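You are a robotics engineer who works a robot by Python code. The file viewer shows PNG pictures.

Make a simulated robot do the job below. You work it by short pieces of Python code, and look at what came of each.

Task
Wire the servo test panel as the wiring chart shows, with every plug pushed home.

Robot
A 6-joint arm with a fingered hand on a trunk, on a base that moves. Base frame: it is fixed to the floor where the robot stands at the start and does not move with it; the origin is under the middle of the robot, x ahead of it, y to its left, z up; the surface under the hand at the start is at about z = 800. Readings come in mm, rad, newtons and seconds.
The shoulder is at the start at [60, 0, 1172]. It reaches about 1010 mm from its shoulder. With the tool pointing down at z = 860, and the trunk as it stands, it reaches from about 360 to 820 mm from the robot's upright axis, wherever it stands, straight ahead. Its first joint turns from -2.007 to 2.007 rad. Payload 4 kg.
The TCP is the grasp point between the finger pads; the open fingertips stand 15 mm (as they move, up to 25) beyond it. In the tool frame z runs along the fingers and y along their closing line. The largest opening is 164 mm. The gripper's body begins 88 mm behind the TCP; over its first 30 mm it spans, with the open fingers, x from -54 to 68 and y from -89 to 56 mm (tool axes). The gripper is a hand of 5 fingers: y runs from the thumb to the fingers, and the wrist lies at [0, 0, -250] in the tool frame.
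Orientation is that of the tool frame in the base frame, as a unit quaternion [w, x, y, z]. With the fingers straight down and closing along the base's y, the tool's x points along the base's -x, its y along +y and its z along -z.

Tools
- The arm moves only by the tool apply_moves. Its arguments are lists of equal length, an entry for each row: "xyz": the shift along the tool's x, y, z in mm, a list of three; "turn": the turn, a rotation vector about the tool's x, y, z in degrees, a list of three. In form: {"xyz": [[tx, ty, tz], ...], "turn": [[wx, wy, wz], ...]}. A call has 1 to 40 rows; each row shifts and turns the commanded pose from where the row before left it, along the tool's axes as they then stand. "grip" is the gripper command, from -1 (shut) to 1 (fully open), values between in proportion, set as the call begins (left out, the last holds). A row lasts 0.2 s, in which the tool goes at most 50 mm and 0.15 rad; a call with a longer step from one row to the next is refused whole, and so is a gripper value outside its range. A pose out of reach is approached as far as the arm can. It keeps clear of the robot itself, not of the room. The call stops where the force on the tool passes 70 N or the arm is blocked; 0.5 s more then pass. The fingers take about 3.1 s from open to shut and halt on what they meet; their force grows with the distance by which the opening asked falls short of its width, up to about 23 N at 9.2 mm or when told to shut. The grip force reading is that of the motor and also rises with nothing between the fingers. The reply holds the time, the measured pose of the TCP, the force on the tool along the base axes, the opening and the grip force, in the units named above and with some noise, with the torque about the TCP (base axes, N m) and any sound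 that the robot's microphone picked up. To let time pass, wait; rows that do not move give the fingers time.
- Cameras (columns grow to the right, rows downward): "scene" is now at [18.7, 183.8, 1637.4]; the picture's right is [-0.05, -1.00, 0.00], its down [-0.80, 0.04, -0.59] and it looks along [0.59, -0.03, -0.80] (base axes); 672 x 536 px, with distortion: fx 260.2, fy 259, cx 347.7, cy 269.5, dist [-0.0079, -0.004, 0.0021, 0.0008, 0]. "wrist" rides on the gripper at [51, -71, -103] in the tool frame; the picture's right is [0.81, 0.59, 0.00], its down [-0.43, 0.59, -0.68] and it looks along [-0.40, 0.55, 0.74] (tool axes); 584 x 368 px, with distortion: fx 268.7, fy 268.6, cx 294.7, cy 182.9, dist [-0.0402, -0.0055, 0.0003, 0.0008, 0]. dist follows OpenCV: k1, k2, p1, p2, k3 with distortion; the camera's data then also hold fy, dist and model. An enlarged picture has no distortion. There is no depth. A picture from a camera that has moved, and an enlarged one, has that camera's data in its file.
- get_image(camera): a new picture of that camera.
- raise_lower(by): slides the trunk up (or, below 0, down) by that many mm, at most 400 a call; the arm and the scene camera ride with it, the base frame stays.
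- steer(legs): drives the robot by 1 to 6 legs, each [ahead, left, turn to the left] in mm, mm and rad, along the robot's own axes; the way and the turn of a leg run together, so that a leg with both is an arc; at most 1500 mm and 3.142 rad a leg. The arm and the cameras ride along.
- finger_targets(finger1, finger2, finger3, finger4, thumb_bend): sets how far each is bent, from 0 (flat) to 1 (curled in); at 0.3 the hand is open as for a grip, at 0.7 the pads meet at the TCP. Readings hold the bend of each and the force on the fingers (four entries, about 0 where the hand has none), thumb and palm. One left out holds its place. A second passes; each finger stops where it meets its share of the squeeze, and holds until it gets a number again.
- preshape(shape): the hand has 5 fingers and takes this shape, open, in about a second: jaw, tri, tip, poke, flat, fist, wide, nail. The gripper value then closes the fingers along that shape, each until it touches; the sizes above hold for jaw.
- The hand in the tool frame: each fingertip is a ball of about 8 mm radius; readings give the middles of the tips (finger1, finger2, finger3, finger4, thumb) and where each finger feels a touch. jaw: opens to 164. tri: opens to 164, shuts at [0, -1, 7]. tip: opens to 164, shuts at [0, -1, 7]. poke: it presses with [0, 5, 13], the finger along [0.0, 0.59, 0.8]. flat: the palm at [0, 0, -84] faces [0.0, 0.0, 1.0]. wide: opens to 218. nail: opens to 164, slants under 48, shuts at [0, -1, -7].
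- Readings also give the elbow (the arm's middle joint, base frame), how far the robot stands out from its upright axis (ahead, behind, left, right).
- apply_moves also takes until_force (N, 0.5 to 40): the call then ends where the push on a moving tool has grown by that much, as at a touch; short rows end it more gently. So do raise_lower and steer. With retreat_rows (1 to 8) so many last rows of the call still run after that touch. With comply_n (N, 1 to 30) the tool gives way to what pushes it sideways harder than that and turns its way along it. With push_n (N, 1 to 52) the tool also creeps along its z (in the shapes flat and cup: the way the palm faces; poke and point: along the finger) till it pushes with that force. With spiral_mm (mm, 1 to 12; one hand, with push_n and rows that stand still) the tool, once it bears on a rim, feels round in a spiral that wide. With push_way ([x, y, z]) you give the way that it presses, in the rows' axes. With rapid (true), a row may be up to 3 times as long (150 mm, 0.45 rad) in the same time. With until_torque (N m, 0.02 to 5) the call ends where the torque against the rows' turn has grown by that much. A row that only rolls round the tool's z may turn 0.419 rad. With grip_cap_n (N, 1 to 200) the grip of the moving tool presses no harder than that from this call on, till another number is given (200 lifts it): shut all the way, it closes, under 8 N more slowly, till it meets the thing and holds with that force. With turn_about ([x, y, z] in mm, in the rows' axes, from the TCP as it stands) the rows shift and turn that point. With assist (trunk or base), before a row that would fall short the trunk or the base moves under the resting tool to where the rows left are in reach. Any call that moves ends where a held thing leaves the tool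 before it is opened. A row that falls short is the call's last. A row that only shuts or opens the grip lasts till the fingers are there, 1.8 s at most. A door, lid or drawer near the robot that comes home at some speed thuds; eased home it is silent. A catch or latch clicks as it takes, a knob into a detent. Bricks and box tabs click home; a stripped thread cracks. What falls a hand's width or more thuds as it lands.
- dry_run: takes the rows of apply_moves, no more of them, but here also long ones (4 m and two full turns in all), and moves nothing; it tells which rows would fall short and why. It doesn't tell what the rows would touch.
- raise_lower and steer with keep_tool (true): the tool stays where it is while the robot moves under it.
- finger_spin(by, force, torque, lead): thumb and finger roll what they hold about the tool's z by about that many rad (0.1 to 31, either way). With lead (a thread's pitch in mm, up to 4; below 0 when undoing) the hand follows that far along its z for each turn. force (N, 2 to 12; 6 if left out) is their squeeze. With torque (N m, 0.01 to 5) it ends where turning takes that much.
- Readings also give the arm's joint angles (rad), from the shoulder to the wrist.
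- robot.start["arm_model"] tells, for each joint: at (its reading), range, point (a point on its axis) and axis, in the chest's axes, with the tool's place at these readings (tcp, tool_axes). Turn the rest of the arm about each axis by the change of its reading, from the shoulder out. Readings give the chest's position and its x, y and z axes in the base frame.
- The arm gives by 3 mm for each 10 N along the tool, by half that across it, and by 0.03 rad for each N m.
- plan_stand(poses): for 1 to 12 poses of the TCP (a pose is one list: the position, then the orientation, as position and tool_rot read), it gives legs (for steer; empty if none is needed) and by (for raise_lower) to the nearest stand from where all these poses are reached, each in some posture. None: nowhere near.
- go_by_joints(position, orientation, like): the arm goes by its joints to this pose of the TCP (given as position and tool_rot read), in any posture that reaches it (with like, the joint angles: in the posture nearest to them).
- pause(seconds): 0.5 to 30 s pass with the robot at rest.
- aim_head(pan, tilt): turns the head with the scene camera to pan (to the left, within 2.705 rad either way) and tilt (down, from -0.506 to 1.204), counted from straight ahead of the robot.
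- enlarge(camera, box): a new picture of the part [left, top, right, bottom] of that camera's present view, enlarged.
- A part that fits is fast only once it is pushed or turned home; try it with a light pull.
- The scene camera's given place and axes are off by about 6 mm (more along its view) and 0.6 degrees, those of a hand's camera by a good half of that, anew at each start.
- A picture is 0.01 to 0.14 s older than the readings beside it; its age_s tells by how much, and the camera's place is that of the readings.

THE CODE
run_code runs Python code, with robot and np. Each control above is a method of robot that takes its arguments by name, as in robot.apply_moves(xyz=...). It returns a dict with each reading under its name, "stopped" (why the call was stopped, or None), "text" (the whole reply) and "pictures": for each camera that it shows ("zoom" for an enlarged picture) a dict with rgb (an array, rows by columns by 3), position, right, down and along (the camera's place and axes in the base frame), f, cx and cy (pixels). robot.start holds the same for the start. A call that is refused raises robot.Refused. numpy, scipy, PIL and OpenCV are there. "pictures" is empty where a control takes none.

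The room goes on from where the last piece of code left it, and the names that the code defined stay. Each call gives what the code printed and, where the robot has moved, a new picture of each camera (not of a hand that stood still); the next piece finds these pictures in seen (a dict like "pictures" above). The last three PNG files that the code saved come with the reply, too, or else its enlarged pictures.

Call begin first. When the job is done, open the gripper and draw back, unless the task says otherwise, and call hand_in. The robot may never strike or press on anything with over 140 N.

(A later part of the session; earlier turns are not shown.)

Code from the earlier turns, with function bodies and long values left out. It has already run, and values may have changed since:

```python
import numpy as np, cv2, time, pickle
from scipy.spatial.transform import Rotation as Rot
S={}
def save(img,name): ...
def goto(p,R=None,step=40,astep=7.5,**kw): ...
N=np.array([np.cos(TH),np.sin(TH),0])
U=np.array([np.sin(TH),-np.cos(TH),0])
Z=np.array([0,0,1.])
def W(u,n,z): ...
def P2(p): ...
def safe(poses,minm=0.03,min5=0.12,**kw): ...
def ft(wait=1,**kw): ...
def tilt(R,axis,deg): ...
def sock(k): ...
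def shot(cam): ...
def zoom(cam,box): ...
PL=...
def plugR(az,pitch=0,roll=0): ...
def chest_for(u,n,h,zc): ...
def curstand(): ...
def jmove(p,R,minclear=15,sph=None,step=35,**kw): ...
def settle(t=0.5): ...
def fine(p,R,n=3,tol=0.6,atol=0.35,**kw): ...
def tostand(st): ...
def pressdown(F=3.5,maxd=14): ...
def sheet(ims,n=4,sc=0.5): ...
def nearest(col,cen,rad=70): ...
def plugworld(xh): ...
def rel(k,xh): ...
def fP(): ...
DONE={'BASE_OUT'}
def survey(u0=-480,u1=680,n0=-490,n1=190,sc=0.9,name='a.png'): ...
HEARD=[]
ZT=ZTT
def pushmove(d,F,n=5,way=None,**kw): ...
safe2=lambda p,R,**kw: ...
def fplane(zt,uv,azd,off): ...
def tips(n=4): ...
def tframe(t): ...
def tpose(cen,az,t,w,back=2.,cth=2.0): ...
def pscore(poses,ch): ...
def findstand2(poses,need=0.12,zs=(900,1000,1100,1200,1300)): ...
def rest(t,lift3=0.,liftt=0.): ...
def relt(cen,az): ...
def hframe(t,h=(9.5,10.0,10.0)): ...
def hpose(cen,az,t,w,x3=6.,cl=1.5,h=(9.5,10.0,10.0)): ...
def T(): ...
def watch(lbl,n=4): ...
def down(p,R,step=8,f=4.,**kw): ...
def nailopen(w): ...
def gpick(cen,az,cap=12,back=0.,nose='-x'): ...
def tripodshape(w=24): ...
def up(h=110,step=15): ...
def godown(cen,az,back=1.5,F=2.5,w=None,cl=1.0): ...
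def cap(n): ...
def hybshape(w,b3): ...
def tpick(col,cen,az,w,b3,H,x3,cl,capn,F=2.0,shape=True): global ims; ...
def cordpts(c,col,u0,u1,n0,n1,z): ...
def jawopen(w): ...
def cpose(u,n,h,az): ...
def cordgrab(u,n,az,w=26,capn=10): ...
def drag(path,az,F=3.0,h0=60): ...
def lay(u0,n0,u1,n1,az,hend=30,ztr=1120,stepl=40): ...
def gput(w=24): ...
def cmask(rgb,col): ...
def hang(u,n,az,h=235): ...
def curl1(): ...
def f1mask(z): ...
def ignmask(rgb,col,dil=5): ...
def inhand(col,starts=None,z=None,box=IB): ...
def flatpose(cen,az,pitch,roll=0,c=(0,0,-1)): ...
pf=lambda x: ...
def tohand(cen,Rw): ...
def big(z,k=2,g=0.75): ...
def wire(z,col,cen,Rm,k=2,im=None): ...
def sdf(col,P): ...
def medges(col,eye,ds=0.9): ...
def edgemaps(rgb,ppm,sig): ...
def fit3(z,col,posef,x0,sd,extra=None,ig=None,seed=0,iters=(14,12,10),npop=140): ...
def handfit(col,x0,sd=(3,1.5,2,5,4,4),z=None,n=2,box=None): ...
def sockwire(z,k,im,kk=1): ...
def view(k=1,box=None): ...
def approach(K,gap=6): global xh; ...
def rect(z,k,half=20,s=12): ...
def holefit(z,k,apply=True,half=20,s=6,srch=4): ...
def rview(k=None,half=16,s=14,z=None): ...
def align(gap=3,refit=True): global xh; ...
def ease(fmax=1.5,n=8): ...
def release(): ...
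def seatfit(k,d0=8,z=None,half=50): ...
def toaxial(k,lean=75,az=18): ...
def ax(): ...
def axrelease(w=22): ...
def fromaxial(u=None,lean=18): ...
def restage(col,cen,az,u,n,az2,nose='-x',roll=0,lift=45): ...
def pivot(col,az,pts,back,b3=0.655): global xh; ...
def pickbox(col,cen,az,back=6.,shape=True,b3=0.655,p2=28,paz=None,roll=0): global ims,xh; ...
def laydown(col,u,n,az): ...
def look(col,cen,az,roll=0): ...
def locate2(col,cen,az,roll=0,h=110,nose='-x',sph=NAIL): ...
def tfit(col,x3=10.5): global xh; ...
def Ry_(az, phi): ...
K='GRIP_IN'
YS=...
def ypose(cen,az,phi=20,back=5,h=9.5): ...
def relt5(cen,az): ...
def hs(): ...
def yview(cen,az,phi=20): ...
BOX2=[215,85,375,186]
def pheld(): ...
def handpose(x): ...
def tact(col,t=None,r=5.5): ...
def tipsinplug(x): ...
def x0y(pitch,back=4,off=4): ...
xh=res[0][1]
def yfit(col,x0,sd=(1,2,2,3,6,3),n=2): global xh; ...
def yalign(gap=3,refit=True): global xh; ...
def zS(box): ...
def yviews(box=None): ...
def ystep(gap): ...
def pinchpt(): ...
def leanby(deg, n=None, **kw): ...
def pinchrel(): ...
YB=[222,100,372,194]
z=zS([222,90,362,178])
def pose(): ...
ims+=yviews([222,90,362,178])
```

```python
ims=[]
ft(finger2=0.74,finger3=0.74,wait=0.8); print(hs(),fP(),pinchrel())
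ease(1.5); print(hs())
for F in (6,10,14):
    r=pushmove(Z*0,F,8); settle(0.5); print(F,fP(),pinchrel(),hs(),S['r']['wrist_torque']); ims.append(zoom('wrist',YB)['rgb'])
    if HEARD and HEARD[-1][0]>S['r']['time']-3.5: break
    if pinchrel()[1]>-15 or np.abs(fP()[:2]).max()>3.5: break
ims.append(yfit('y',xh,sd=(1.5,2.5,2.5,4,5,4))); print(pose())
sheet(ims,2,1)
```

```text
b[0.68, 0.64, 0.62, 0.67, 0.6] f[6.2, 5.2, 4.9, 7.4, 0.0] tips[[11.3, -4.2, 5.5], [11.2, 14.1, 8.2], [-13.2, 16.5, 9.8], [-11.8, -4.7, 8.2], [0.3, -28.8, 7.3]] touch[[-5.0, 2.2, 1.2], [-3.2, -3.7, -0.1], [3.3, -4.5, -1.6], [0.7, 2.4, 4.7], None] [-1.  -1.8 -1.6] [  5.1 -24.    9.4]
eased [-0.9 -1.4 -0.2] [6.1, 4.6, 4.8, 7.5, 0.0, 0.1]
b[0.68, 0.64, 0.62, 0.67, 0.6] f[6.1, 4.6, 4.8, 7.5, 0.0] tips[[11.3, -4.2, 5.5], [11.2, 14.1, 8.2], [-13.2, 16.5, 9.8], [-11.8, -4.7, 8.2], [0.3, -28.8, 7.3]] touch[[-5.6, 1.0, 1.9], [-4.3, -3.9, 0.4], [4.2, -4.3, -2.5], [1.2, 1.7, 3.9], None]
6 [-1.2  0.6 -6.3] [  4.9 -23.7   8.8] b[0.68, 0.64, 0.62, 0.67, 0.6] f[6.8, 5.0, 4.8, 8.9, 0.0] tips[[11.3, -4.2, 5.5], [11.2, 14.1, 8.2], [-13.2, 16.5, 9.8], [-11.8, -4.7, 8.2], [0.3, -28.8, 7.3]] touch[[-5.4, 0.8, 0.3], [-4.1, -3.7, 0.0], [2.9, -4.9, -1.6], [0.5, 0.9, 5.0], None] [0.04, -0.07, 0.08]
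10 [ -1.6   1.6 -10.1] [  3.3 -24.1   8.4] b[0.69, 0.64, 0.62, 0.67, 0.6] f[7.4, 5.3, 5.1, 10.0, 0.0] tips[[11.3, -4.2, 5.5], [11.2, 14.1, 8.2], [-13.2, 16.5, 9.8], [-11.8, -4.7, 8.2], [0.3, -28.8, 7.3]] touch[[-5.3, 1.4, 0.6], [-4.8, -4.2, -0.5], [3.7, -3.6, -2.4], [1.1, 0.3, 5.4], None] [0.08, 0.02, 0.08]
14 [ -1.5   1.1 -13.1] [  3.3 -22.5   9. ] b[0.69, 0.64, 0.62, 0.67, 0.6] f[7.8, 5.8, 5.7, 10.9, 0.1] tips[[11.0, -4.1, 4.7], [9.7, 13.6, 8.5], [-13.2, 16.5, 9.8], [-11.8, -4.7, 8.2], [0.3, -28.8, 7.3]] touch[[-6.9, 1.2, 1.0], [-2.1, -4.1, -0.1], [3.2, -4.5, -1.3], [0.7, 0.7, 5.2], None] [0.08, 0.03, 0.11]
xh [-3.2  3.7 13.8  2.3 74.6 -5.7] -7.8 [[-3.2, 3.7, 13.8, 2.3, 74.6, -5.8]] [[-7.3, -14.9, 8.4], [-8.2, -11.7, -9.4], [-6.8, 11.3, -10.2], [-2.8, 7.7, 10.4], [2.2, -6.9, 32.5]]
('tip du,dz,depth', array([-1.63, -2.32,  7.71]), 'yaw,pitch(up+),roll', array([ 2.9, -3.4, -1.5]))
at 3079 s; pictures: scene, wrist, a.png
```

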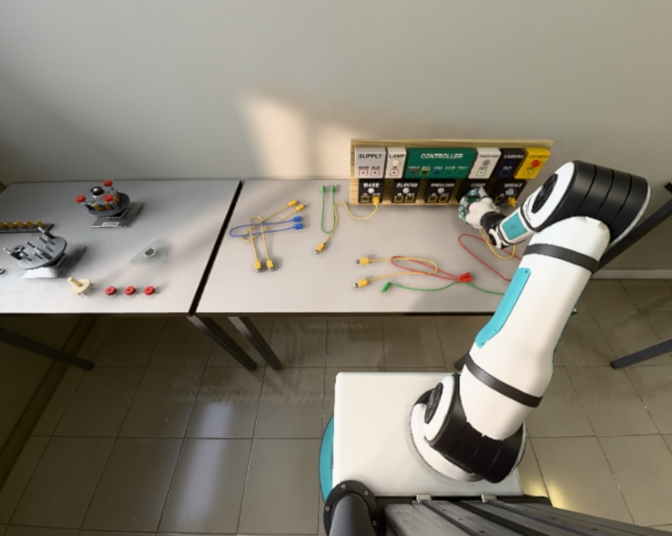

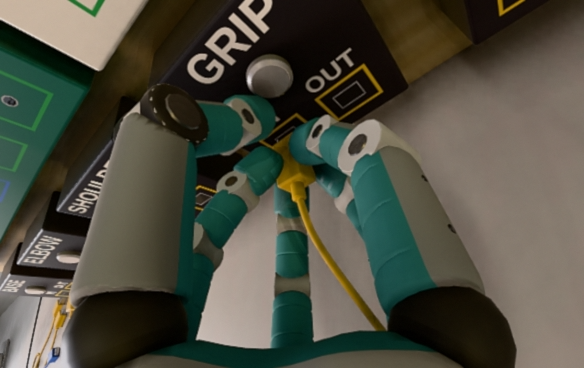

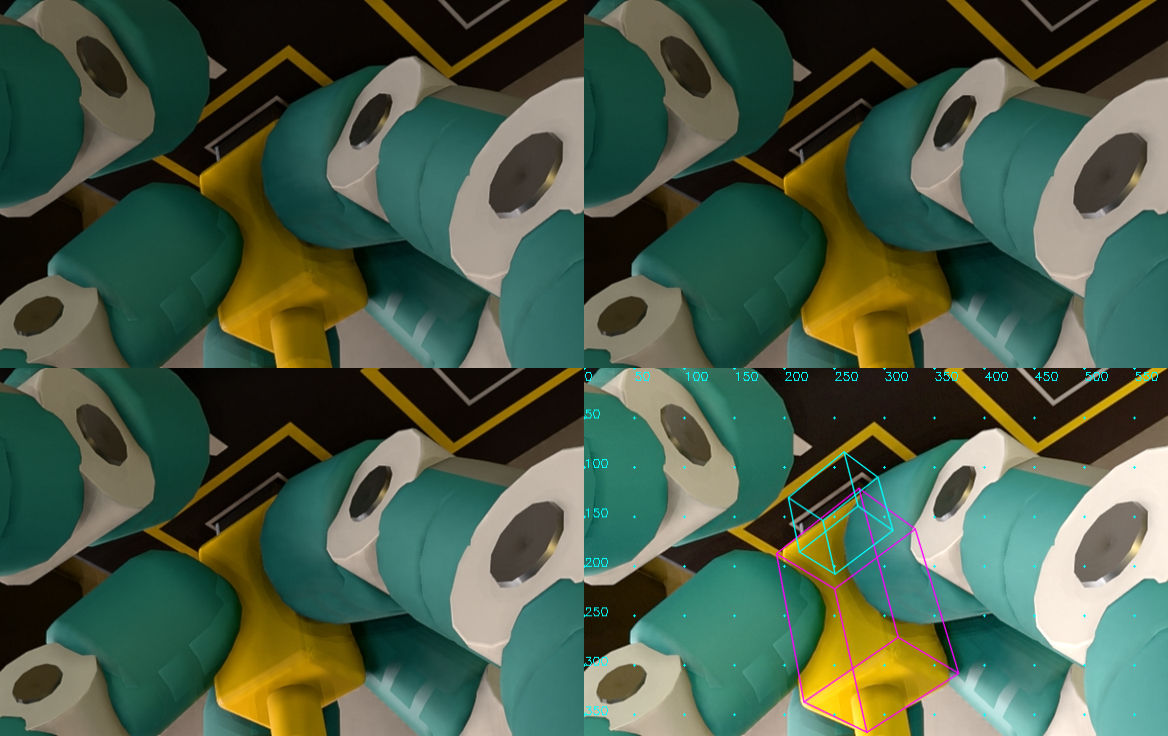

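```python
ims=[]
r=pushmove(-U*0.8+Z*0.3,14,5); settle(0.5); print(fP(),pinchrel())
for F in (17,20):
    n0=len(HEARD); r=pushmove(Z*0,F,8); settle(0.5); print(F,fP(),pinchrel(),hs()); ims.append(zoom('wrist',YB)['rgb'])
    if len(HEARD)>n0 or pinchrel()[1]>-18.5 or np.abs(fP()[:2]).max()>3.5: break
sheet(ims,2,1)
```

```text
[  0.3   1.2 -14.4] [  3.  -22.1   9. ]
17 [  1.    1.  -14.5] [  3.1 -19.5  10.5] b[0.7, 0.65, 0.63, 0.67, 0.6] f[8.3, 5.7, 3.9, 11.4, 0.8] tips[[9.8, -3.7, 5.4], [9.7, 13.6, 8.5], [-11.9, 17.0, 8.6], [-11.9, -8.0, 7.5], [-0.2, -28.7, 6.1]] touch[[-5.3, 2.1, 0.4], [-3.2, -3.9, -0.7], [1.1, -6.1, -0.3], [1.0, 4.5, 6.9], [3.3, -1.5, 9.1]]
20 [  1.7   0.3 -21.3] [  3.1 -16.5   8.6] b[0.7, 0.65, 0.63, 0.67, 0.6] f[8.3, 5.0, 3.9, 11.5, 8.9] tips[[8.9, -2.1, 5.3], [10.4, 14.2, 9.5], [-9.9, 17.4, 9.5], [-11.9, -8.0, 7.5], [0.5, -26.1, 5.2]] touch[[-3.9, 0.2, -0.5], [-5.0, -4.5, -1.7], [0.2, -6.1, -1.0], [0.7, 3.6, 6.1], [1.3, -0.5, 8.5]]
at 3085 s; pictures: scene, wrist, a.png
```

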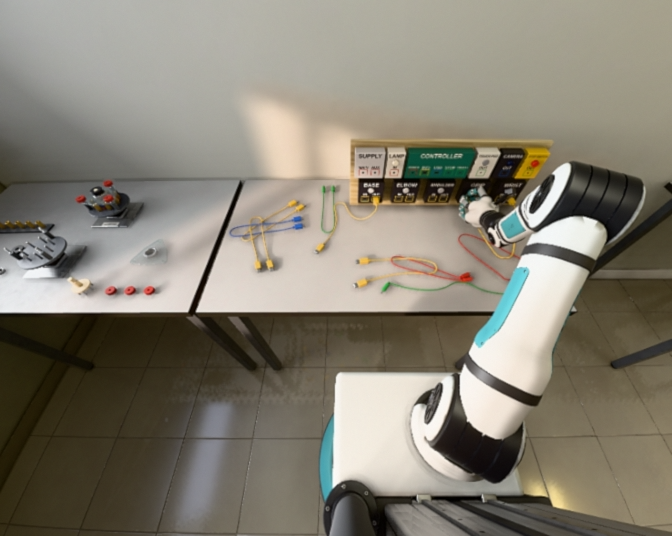

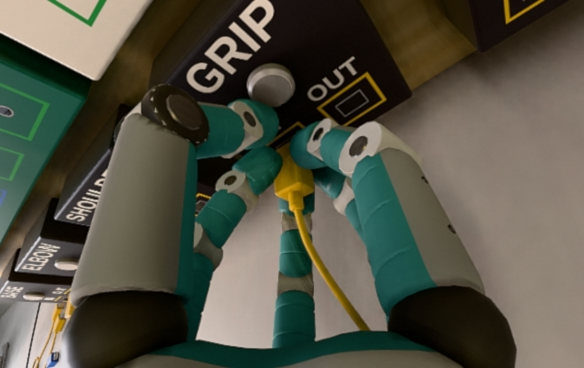

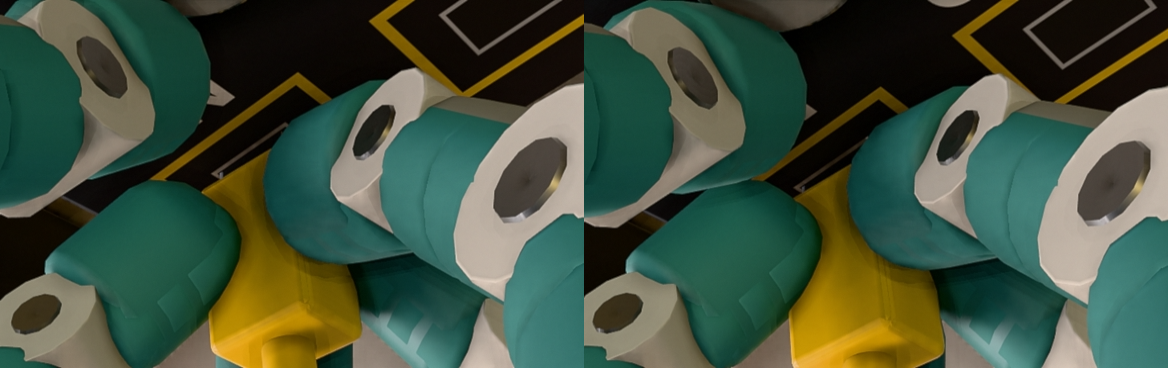

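```python
def allf(b,wait=0.6): return ft(finger1=b,finger2=b,finger3=b,finger4=b,thumb_bend=b,wait=wait)
goto(S['p']-N*5); settle(); print(fP())
allf(0.615); print(hs(),fP())
def apose(k,d,lean=85,du=0,dz=0,roll=0):
    R=Ry_(0,lean); R=tilt(R,N,roll); return sock(k)-N*d+U*du+Z*dz-R[:,2]*7,R
p,R=apose(K,36,75,du=0,dz=3); r=goto(p,R,step=3,astep=2,until_force=3); print(r['stopped'],ax(),fP())
p,R=apose(K,36,85); r=goto(p,R,step=3,astep=2,until_force=3); settle(); print(r['stopped'],ax(),fP(),hs(),S['r']['joint angles'])
ft(thumb_bend=0.56,wait=0.5)
z=zS([235,100,385,194]); x=seatfit(K,7,z=z); ims=[S['ov'],shot('wrist')['rgb']]; print(ax()); sheet(ims,2,1)
```

```text
[  1.5   0.2 -11.4]
b[0.62, 0.61, 0.61, 0.62, 0.65] f[0.0, 0.1, 0.1, 0.1, 9.3] tips[[24.7, -6.9, 4.0], [15.0, 20.5, 9.7], [-13.2, 20.1, 10.0], [-21.2, -10.1, 8.7], [-0.1, -18.7, 7.4]] touch[None, None, None, None, [2.4, -0.7, 9.3]] [ 0.2  1.5 -9.8]
stopped in row 1: the force on the tool changed by as much as was asked; the commanded pose now lies on the row's line, as far along as the tool got [  1.5 -18.1   3.8] [-0.4  0.3 -7.9]
None [  1.1 -35.5   0.3] [-0.  -0.1  0.3] b[0.61, 0.61, 0.61, 0.61, 0.62] f[0.0, 0.0, 0.0, 0.1, 0.0] tips[[26.1, -8.3, 6.9], [16.1, 21.3, 5.7], [-15.6, 22.5, 6.8], [-24.1, -7.5, 6.6], [-0.4, -27.5, 8.0]] touch[None, None, None, None, None] [0.504, 0.852, 0.0, 1.819, 2.56, 1.082, 0.248]
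hole apparent 0.8,-0.3 score 22,60 -> du 0.9 dn -0.4 dz -0.1
seat [ 9.4 -5.7  1.7  0.1 -0.5  0.1] -31.1 of 12.0
[  0.2 -35.2   0.3]
at 3093 s; pictures: scene, wrist, a.png
```

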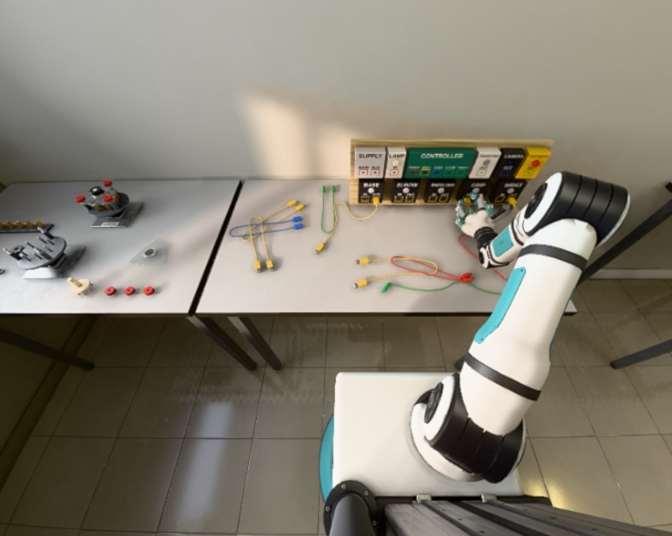

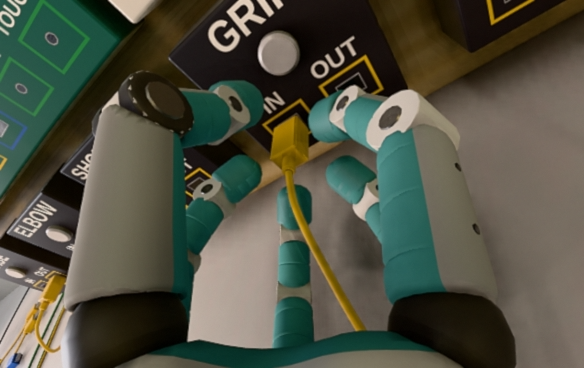

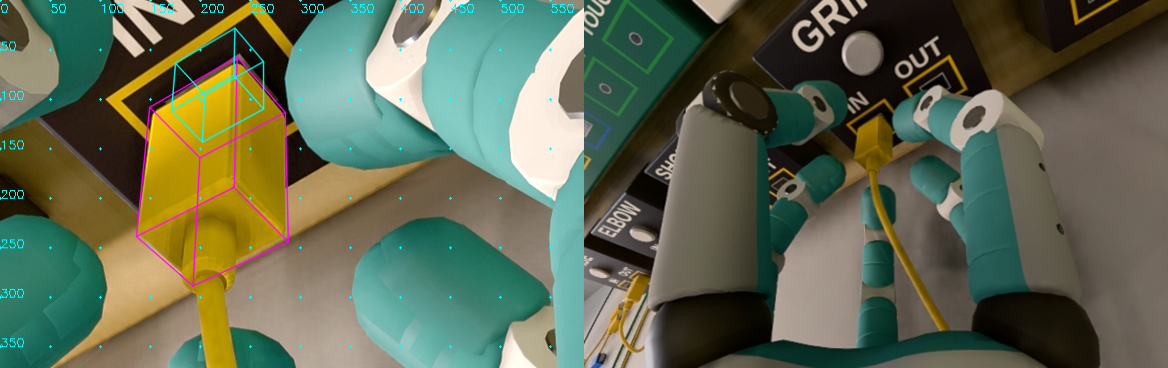

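```python
allf(0.62); p,R=apose(K,32,85,du=-0.7); goto(p,R); settle(); print(ax())
cap(16); allf(0.72); print(hs(),fP(),S['r']['wrist_torque']); ims=[zoom('wrist',[235,100,385,194])['rgb']]
def tq(): return (np.array(S['r']['wrist_torque'])@np.c_[U,Z,N]*1000).round(0)
for F in (6,12,17):
    n0=len(HEARD); r=pushmove(Z*0,F,8); settle(0.5); print(F,fP(),tq(),ax(),hs()); ims.append(zoom('wrist',[235,100,385,194])['rgb'])
    if len(HEARD)>n0 or ax()[1]>-24 or np.abs(fP()[:2]).max()>3.5: break
sheet(ims,2,1)
```

```text
[ -2.  -33.    0.4]
b[0.65, 0.64, 0.64, 0.65, 0.7] f[4.9, 4.4, 4.1, 3.8, 12.5] tips[[13.8, -3.5, 9.2], [8.9, 14.7, 9.6], [-9.6, 15.5, 9.8], [-14.9, -3.9, 9.3], [0.2, -8.3, 8.5]] touch[[-4.9, 0.0, -0.4], [-0.6, -5.4, -0.9], [0.6, -6.9, -0.3], [6.1, -0.2, -0.4], [-0.4, 4.2, 1.2]] [-0.1  3.2 -4.6] [0.02, 0.02, 0.0]
6 [-1.   3.4 -5.7] [ 27.  20. -24.] [ -1.2 -33.4   1.1] b[0.65, 0.64, 0.64, 0.65, 0.7] f[4.8, 4.5, 4.3, 3.7, 13.1] tips[[13.8, -3.5, 9.2], [8.9, 14.7, 9.6], [-9.6, 15.5, 9.8], [-14.9, -3.9, 9.3], [0.2, -8.3, 8.5]] touch[[-5.6, -0.6, 0.5], [-1.1, -6.0, 0.1], [0.5, -6.8, -1.0], [6.5, -0.2, -0.4], [-0.5, 4.1, 0.2]]
12 [ -0.5   2.2 -11. ] [ -1. -10. -10.] [  0.2 -30.5   1.5] b[0.65, 0.64, 0.64, 0.65, 0.69] f[5.4, 4.5, 4.5, 3.9, 12.8] tips[[13.8, -3.5, 9.2], [9.4, 14.1, 9.9], [-9.4, 14.2, 10.2], [-14.7, -3.8, 9.6], [0.0, -8.5, 7.0]] touch[[-6.2, -0.4, 0.2], [-0.9, -6.4, -1.4], [0.4, -5.2, -0.4], [5.7, -0.7, -0.1], [0.8, 4.4, 0.0]]
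HEARD 3103.7 snap
17 [  1.4   2.9 -14. ] [  8.  10. -11.] [ -0.1 -25.6   0.9] b[0.65, 0.64, 0.64, 0.65, 0.69] f[5.2, 4.9, 4.7, 3.7, 14.7] tips[[13.8, -3.5, 9.2], [8.2, 14.7, 10.1], [-8.8, 14.3, 10.4], [-14.8, -3.9, 9.0], [0.0, -8.5, 7.0]] touch[[-4.6, -1.1, -0.4], [-0.2, -6.0, 0.1], [-0.3, -5.7, -0.8], [7.1, 0.2, 0.2], [-0.1, 4.3, 0.0]]
at 3104 s; pictures: scene, wrist, a.png
```

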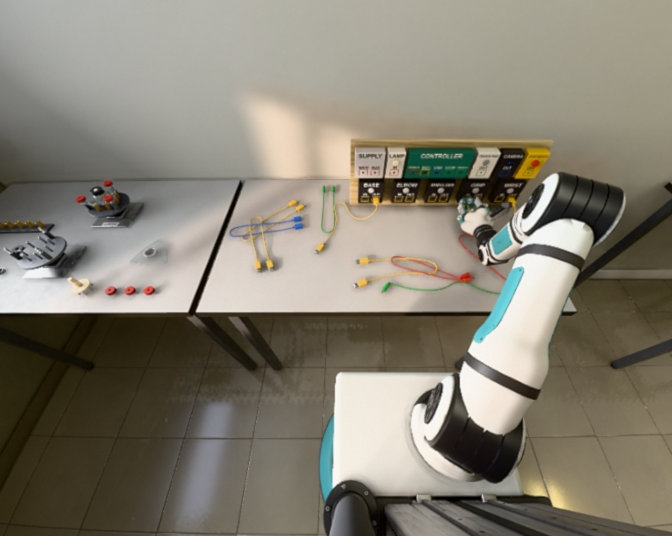

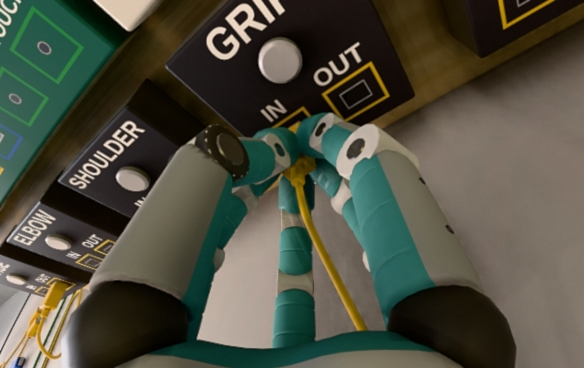

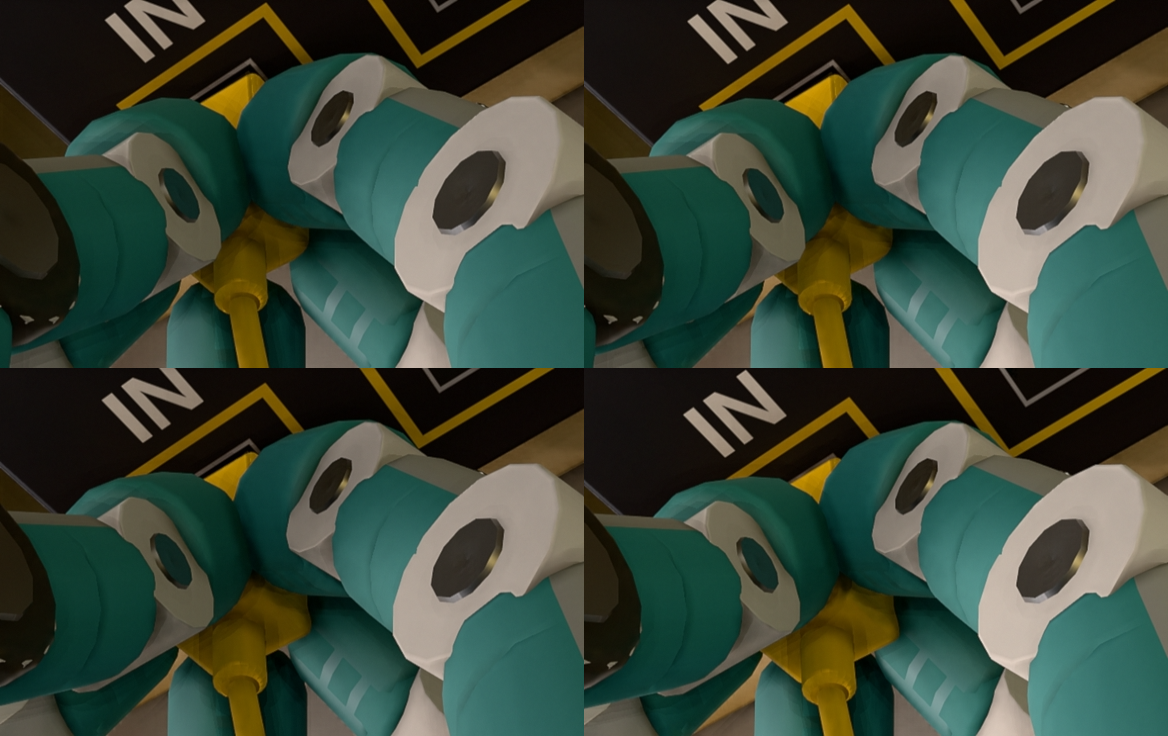

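```python
r=pushmove(Z*0,15,4); settle(); print(fP(),ax())
goto(S['p']-N*4); settle(); print(fP())
allf(0.615); print(hs(),fP())
p,R=apose(K,40,85); r=goto(p,R,step=3,until_force=3); ft(thumb_bend=0.56,wait=0.5)
z=zS([235,100,385,194]); x=seatfit(K,11,z=z); ims=[S['ov'],big(z,1)]; sheet(ims,2,1); DONE.add(K) if isinstance(DONE,set) else DONE.append(K); print(DONE)
```

```text
[  1.    3.4 -14.3] [ -0.3 -26.4   0.7]
[ 1.4  2.2 -7.1]
b[0.61, 0.61, 0.61, 0.61, 0.61] f[0.0, 0.0, 0.1, 0.1, 0.0] tips[[24.6, -7.5, 5.0], [15.9, 20.5, 7.3], [-14.8, 21.4, 7.0], [-25.0, -7.6, 6.0], [0.3, -26.0, 7.2]] touch[None, None, None, None, None] [-0.3 -0.   0.1]
hole apparent -0.6,-1.2 score 28,53 -> du -0.1 dn -1.4 dz -0.4
seat [11.2 -0.2  1.2  0.2 -0.4 -0.8] -34.2 of 12.0
{'GRIP_IN', 'WR_OUT', 'BASE_OUT'}
at 3112 s; pictures: scene, wrist, a.png
```

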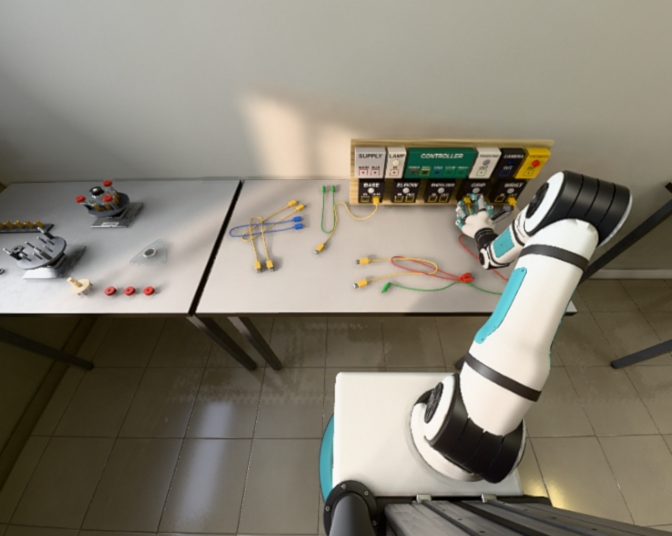

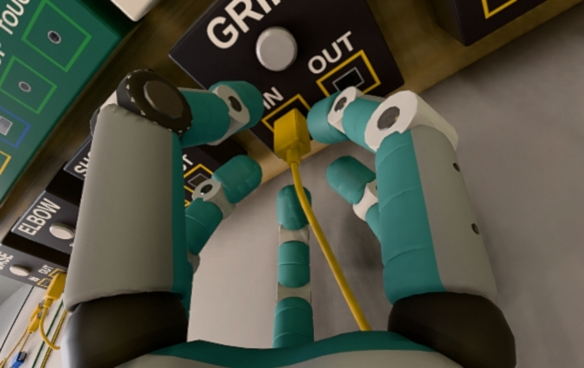

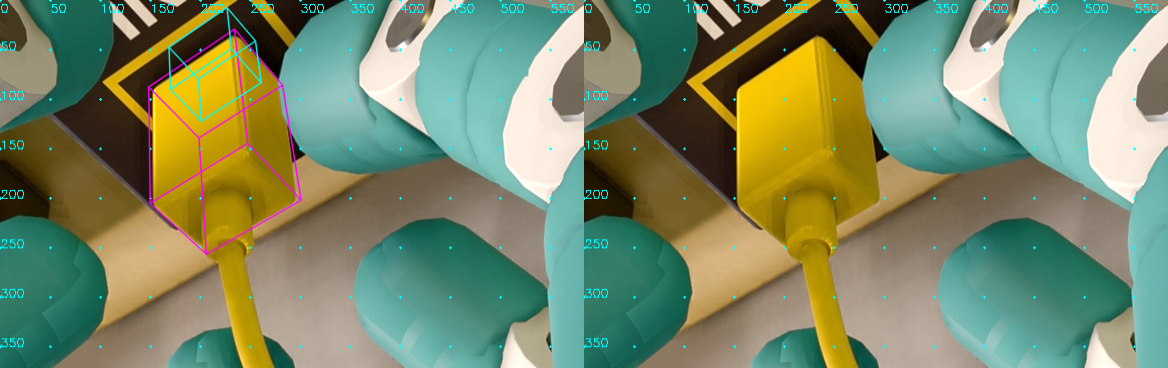

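```python
def yleave():
    allf(0.60,0.3)
    r=goto(S['p']+Z*45-N*10,step=6,until_force=3)
    if r['stopped']: print('leave:',r['stopped'],fP(),hs()); return False
    q=P2(S['p']); safe([(W(q[0],-150,max(q[2]+40,965)),Ry_(0,60)),(W(q[0],-200,max(q[2]+40,985)),Ry_(0,25))],step=20); settle(); return True
yleave(); print(S['r']['joint angles'])
def yshape(col):
    nailopen(36); b=0.63 if PL[col]['kind']=='box' else 0.645
    for k in range(6):
        ft(finger1=b,finger4=b,wait=0.5)
        if min(S['r']['bend'][0],S['r']['bend'][3])>b-0.015 and k>1: break
    print(hs())
yshape('y'); survey();
```

```text
Traceback (most recent call last):
  File "code245", line 7, in <module>
    yleave(); print(S['r']['joint angles'])
    ~~~~~~^^
  File "code245", line 3, in yleave
    allf(0.60,0.3)
    ~~~~^^^^^^^^^^
  File "code242", line 2, in allf
    def allf(b,wait=0.6): return ft(finger1=b,finger2=b,finger3=b,finger4=b,thumb_bend=b,wait=wait)
                                 ~~^^^^^^^^^^^^^^^^^^^^^^^^^^^^^^^^^^^^^^^^^^^^^^^^^^^^^^^^^^^^^^^^
  File "code22", line 7, in ft
    if wait: r=upd(robot.pause(seconds=wait))
                   ~~~~~~~~~~~^^^^^^^^^^^^^^
Refused: 0.3 is not a number from 0.5 to 30
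at 3113 s; pictures: scene, wrist
```

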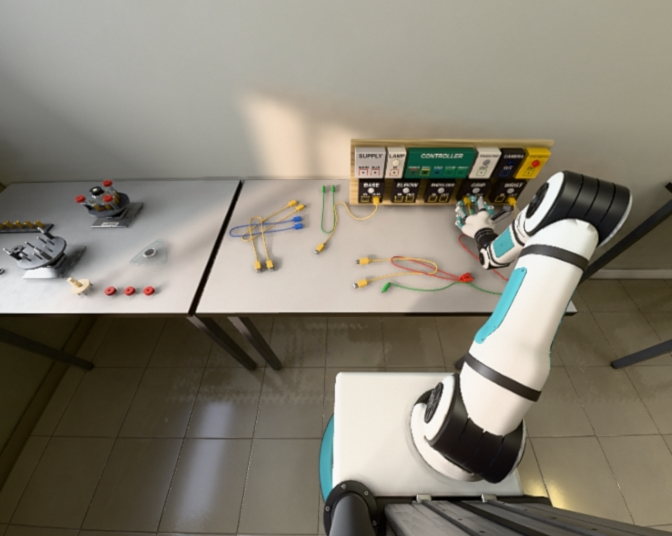

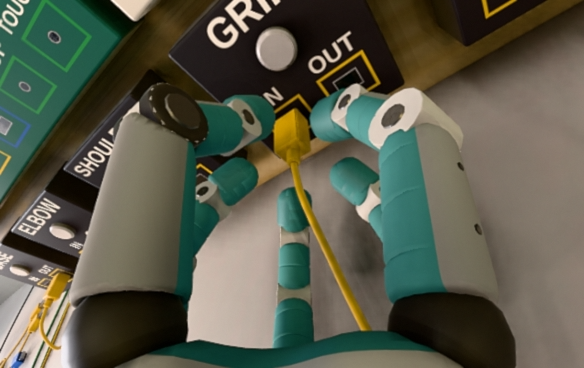

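```python
def yleave():
    allf(0.60,0.5)
    r=goto(S['p']+Z*45-N*10,step=6,until_force=3)
    if r['stopped']: print('leave:',r['stopped'],fP(),hs()); return False
    S['lv']=shot('wrist')['rgb']
    q=P2(S['p']); safe([(W(q[0],-150,max(q[2]+40,965)),Ry_(0,60)),(W(q[0],-200,max(q[2]+40,985)),Ry_(0,25))],step=20); settle(); return True
print(yleave(),S['r']['joint angles'],fP())
def yshape(col):
    nailopen(36); b=0.63 if PL[col]['kind']=='box' else 0.645
    for k in range(6):
        ft(finger1=b,finger4=b,wait=0.5)
        if min(S['r']['bend'][0],S['r']['bend'][3])>b-0.015 and k>1: break
    print(hs())
yshape('y'); survey();
```

```text
True [0.489, 0.305, 0.0, 1.702, 0.302, 0.768, 2.463] [-0.   0.1 -0.2]
b[0.63, 0.67, 0.67, 0.62, 0.53] f[0.0, 0.0, 0.0, 0.0, 0.1] tips[[20.6, -7.0, 6.1], [15.5, 21.2, -6.5], [-15.1, 21.8, -6.9], [-21.1, -6.6, 6.5], [0.1, -26.7, -7.1]] touch[None, None, None, None, None]
at 3133 s; pictures: scene, wrist, a.png
```

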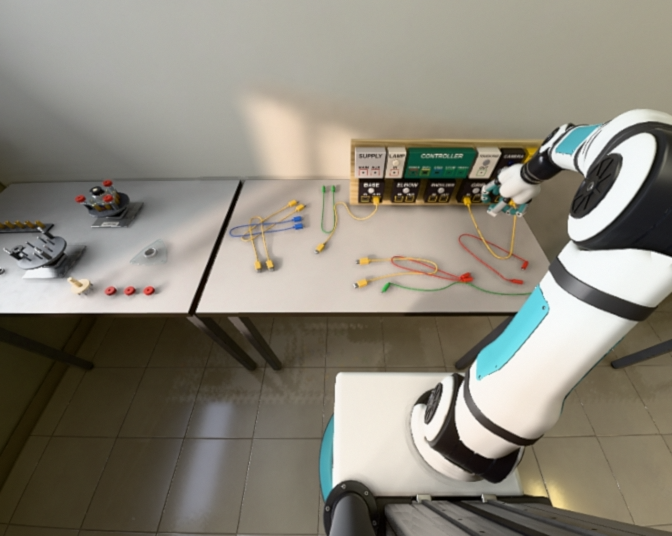

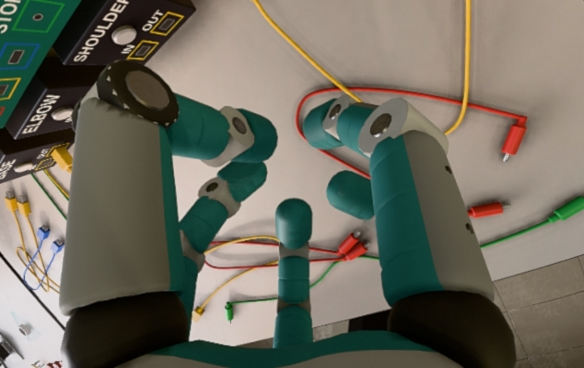

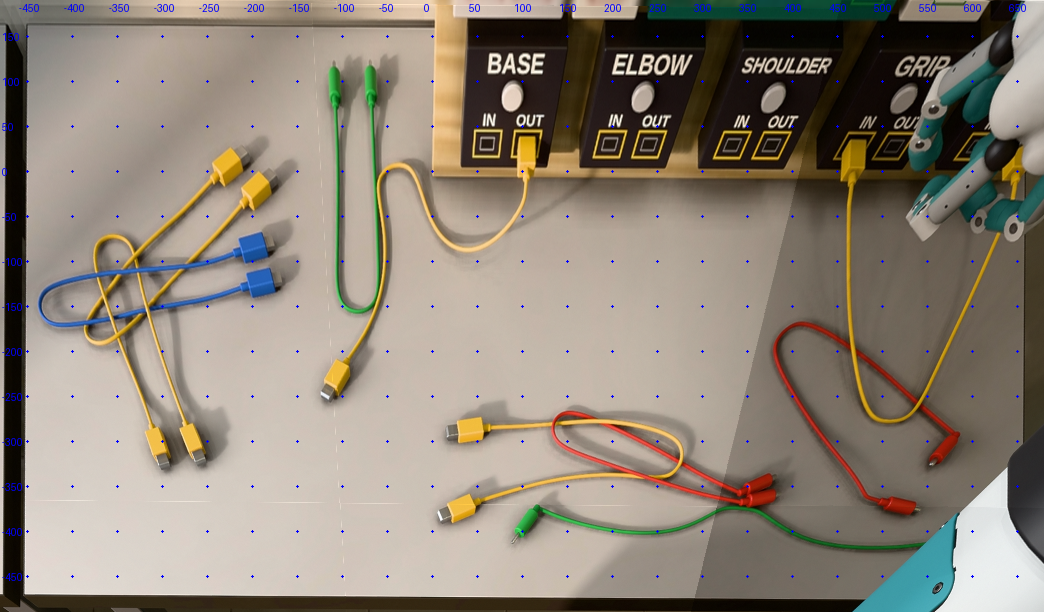

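```python
def ypick(col,cen,az,phi=18,back=5,F=1.2,b=(0.70,0.72),b2=0.745):
    global ims
    p,R=yview(cen,az,phi); jmove(p,R,sph=YS,minclear=8); settle(0.8)
    cen,az=look(col,cen,az); ims=[S['ov']]; S['last']=(cen,az)
    p,R=ypose(cen,az,phi,back,h=10.5); safe([(p+Z*35,R)]); down(p+Z*8,R); fine(p+Z*6,R,n=2,tol=0.6)
    pressdown(F); print('down',relt5(cen,az),fP(),S['r']['finger forces']); ims.append(zoom('wrist',BOX2)['rgb'])
    rt=np.array(relt5(cen,az))
    if max(rt[0,2],rt[3,2])>13 or max(S['r']['finger forces'][1:3])>0.8: raise Exception('not on table')
    cap(200)
    for x in b: ft(finger1=x,finger4=x,wait=0.5)
    print('shut',relt5(cen,az)[::3],fP(),hs())
    up(14,4); print('up',fP(),hs()); ims.append(zoom('wrist',BOX2)['rgb'])
    if not pheld(): return False
    ft(finger1=b2,finger4=b2,wait=0.5); up(25,5); print(hs())
    return pheld()
def ypitch(col,steps=(0.59,0.625,0.65,0.675,0.69),fmax=3.5):
    for b in steps:
        if not pheld(): return False
        ft(thumb_bend=b,wait=0.5); print(b,S['r']['finger forces'],S['r']['fingertips'][4])
        if S['r']['finger forces'][4]>fmax or S['r']['fingertips'][4][1]>-11: break
    ims.append(zoom('wrist',BOX2)['rgb']); return pheld()
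K='SH_IN'; S['holding']=True; YB=[215,88,375,189]
ok=ypick('y',W(-107,-232,ZT+6.5),155) and ypitch('y')
if ok: print(hs()); ims.append(yfit('y',x0y(45,3,5)))
sheet(ims,3,0.75)
```

```text
Traceback (most recent call last):
  File "code247", line 24, in <module>
    ok=ypick('y',W(-107,-232,ZT+6.5),155) and ypitch('y')
       ~~~~~^^^^^^^^^^^^^^^^^^^^^^^^^^^^^
  File "code247", line 4, in ypick
    p,R=yview(cen,az,phi); jmove(p,R,sph=YS,minclear=8); settle(0.8)
                           ~~~~~^^^^^^^^^^^^^^^^^^^^^^^
  File "code45", line 23, in jmove
    ps,Rs=jpath(np.array(p,float),R,step); cl=min(clear(a,b,PINCH if sph is None else sph) for a,b in zip(ps,Rs))
          ~~~~~^^^^^^^^^^^^^^^^^^^^^^^^^^
  File "code45", line 14, in jpath
    if m<0.03: raise Exception(f'limit {q1}')
               ^^^^^^^^^^^^^^^^^^^^^^^^^^^^^^
Exception: limit [-0.369  0.867  0.     1.048  0.224  1.453  0.746]
at 3133 s; pictures: none, as the robot has not moved
```

```python
def pickstand(cen,az,phi=18,us=None,ns=None):
    u0,n0,h0,z0=curstand(); out=[]
    for u in ([u0] if us is None else us):
      for n in ([n0] if ns is None else ns):
        for z in [z0]+list(range(900,1400,60)):
            sc,qs=pscore([yview(cen,az,phi),ypose(cen,az,phi)],chest_for(u,n,0,z)); out.append((min(sc,0.15)*3000-abs(z-z0)*0.3-np.hypot(u-u0,n-n0),round(sc,2),(u,n,0,z),None if qs is None else qs[1].round(2)))
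    out.sort(key=lambda o:-o[0]); print(out[0][1:]); return out[0][2]
cen=W(-107,-232,ZT+6.5); stn=pickstand(cen,155); tostand(stn)
ok=ypick('y',cen,155) and ypitch('y')
if ok: print(hs()); ims.append(yfit('y',x0y(45,3,5)))
sheet(ims,3,0.75)
```

```text
(np.float64(0.15), (np.float64(168.14105571601354), np.float64(-831.9945933533537), 0, 1140), array([-0.37,  1.06,  0.  ,  1.2 ,  0.25,  1.11,  0.67]))
table pose [-111.5 -228.7  149.4] 6.2 [-111.5 -228.9  149.8   -0.2] -43.8
down [[-3.3, -21.1, 11.3], [-34.0, -16.0, 14.6], [-34.7, 14.6, 14.8], [-2.1, 21.2, 11.2], [11.4, -0.7, 30.0]] [ 0.7  3.2 -0.9] [0.8, 0.0, 0.1, 1.6, 0.0, 0.0]
shut [[-5.5, -19.3, 9.4], [-13.7, 7.7, 12.3]] [ 1.6 10.1  2. ] b[0.63, 0.67, 0.67, 0.71, 0.53] f[19.2, 0.1, 0.0, 9.0, 0.0] tips[[19.2, -6.3, 10.6], [15.5, 21.2, -6.5], [-15.1, 21.8, -6.9], [-7.8, 0.7, 5.2], [0.1, -26.7, -7.1]] touch[[-1.7, 3.4, 3.4], None, None, [4.8, -2.5, 4.5], None]
up [ 0.3 -0.1  0.1] b[0.61, 0.67, 0.67, 0.76, 0.53] f[3.6, 0.0, 0.0, 3.5, 0.1] tips[[21.5, -9.7, 11.9], [15.5, 21.2, -6.5], [-15.1, 21.8, -6.9], [0.2, 9.8, -1.4], [0.1, -26.7, -7.1]] touch[[-3.5, 4.6, -2.1], None, None, [3.8, -3.4, 9.0], None]
b[0.65, 0.67, 0.66, 0.73, 0.53] f[7.8, 0.0, 0.0, 9.0, 0.0] tips[[15.3, -7.1, 9.4], [15.5, 21.2, -6.5], [-15.1, 21.8, -6.9], [-4.5, 10.1, 3.4], [0.1, -26.7, -7.1]] touch[[-4.6, 4.1, 1.5], None, None, [1.8, -2.4, 7.7], None]
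0.59 [8.6, 0.0, 0.0, 9.1, 0.0, 0.1] [0.0, -29.3, 6.3]
0.625 [8.4, 0.1, 0.0, 9.1, 0.2, 0.0] [0.2, -25.3, 7.0]
0.65 [8.2, 0.1, 0.0, 10.7, 1.6, 0.0] [0.3, -15.4, 7.0]
0.675 [5.1, 0.0, 0.0, 9.0, 4.0, 0.1] [0.1, -14.3, 8.6]
b[0.69, 0.67, 0.66, 0.68, 0.68] f[5.1, 0.0, 0.0, 9.0, 4.0] tips[[9.1, -4.0, 7.1], [15.5, 21.2, -6.5], [-15.3, 21.1, -6.8], [-12.9, 7.1, 6.6], [0.1, -14.3, 8.6]] touch[[-3.2, 3.0, 3.9], None, None, [2.2, -2.6, 9.3], [-3.7, 1.4, 3.3]]
xh [-1.   2.7 14.8  7.5 30.7  3.7] 13.5 [[-1.0, 2.7, 14.8, 7.5, 30.8, 3.7]] [[0.4, -9.6, 10.7], [-28.8, -12.3, 9.6], [-24.8, 18.2, 8.0], [-6.4, 13.1, 4.0], [11.2, -1.7, 14.1]]
at 3167 s; pictures: scene, wrist, a.png
```

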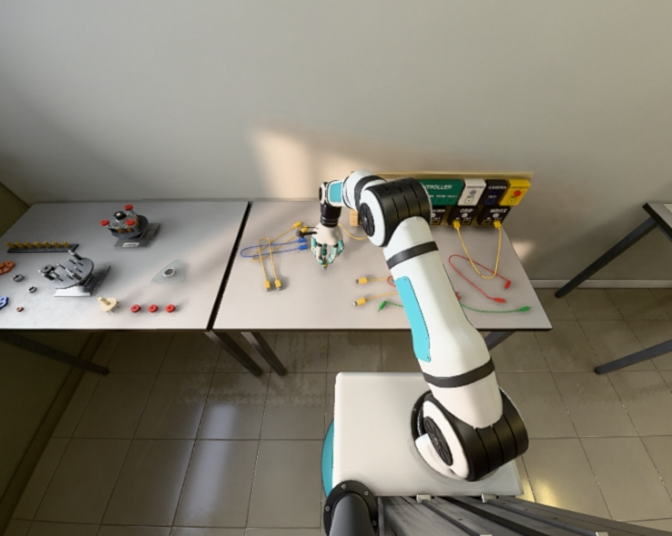

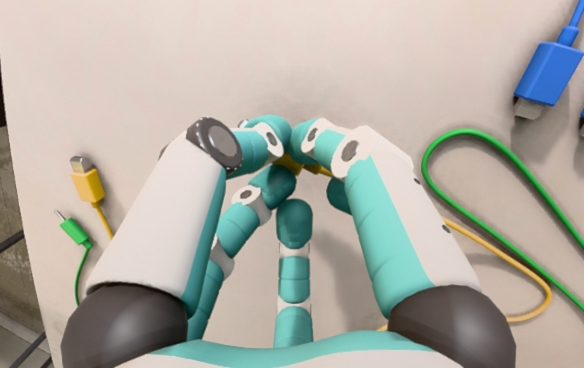

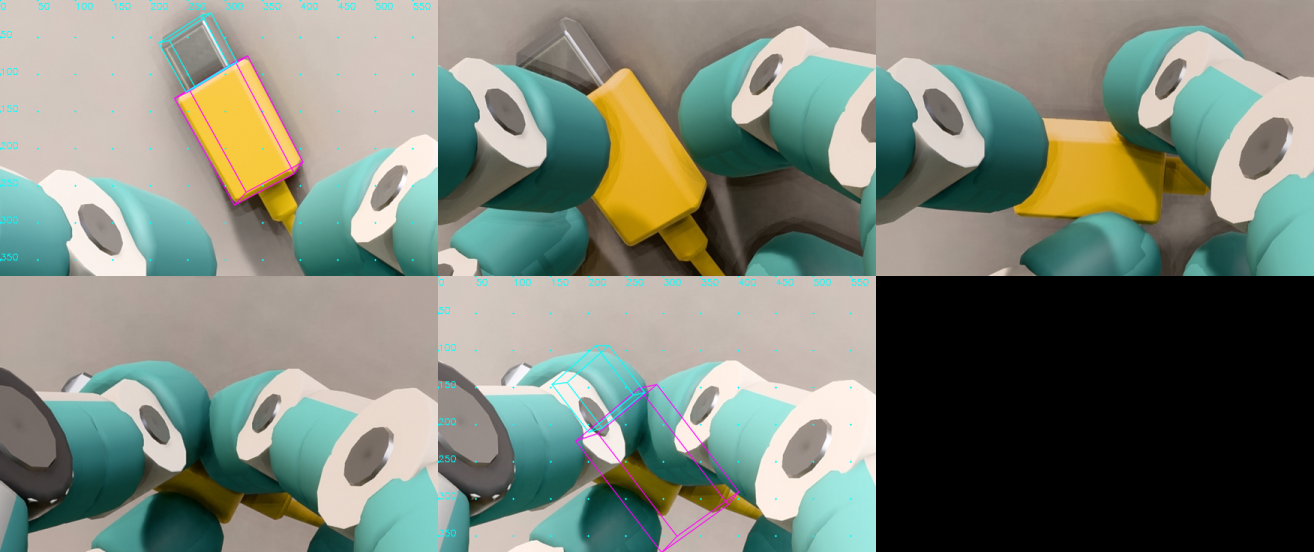

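```python
def yputdown():
    ft(thumb_bend=0.56,wait=0.5)
    r=goto(S['p']-Z*50,step=3,until_force=1.5); print(r['stopped'],S['p'][2]-ZT); goto(S['p']+Z*1.5); settle()
    ft(finger1=0.6,finger4=0.6,wait=0.8); print(hs()); up(115)
yputdown(); yshape('y')
cen,az=nearest('y',S['last'][0]); print(P2(cen),az); save(big(shot('wrist'),2),'a.png')
```

```text
stopped in row 11: the force on the tool changed by as much as was asked; the commanded pose now lies on the row's line, as far along as the tool got 27.699999999999932
b[0.6, 0.67, 0.66, 0.6, 0.56] f[0.1, 0.1, 0.0, 0.0, 0.0] tips[[26.2, -8.0, 6.6], [15.5, 21.2, -6.5], [-15.3, 21.1, -6.8], [-26.8, -8.8, 7.2], [-0.3, -36.9, 7.4]] touch[None, None, None, None, None]
b[0.63, 0.67, 0.66, 0.63, 0.53] f[0.0, 0.0, 0.0, 0.1, 0.0] tips[[22.3, -7.4, 6.8], [14.3, 20.4, -8.7], [-15.1, 20.7, -7.1], [-22.1, -7.2, 6.8], [0.6, -26.3, -7.1]] touch[None, None, None, None, None]
[-110.1 -232.3  806.2] -180.0
at 3190 s; pictures: scene, wrist, a.png
```

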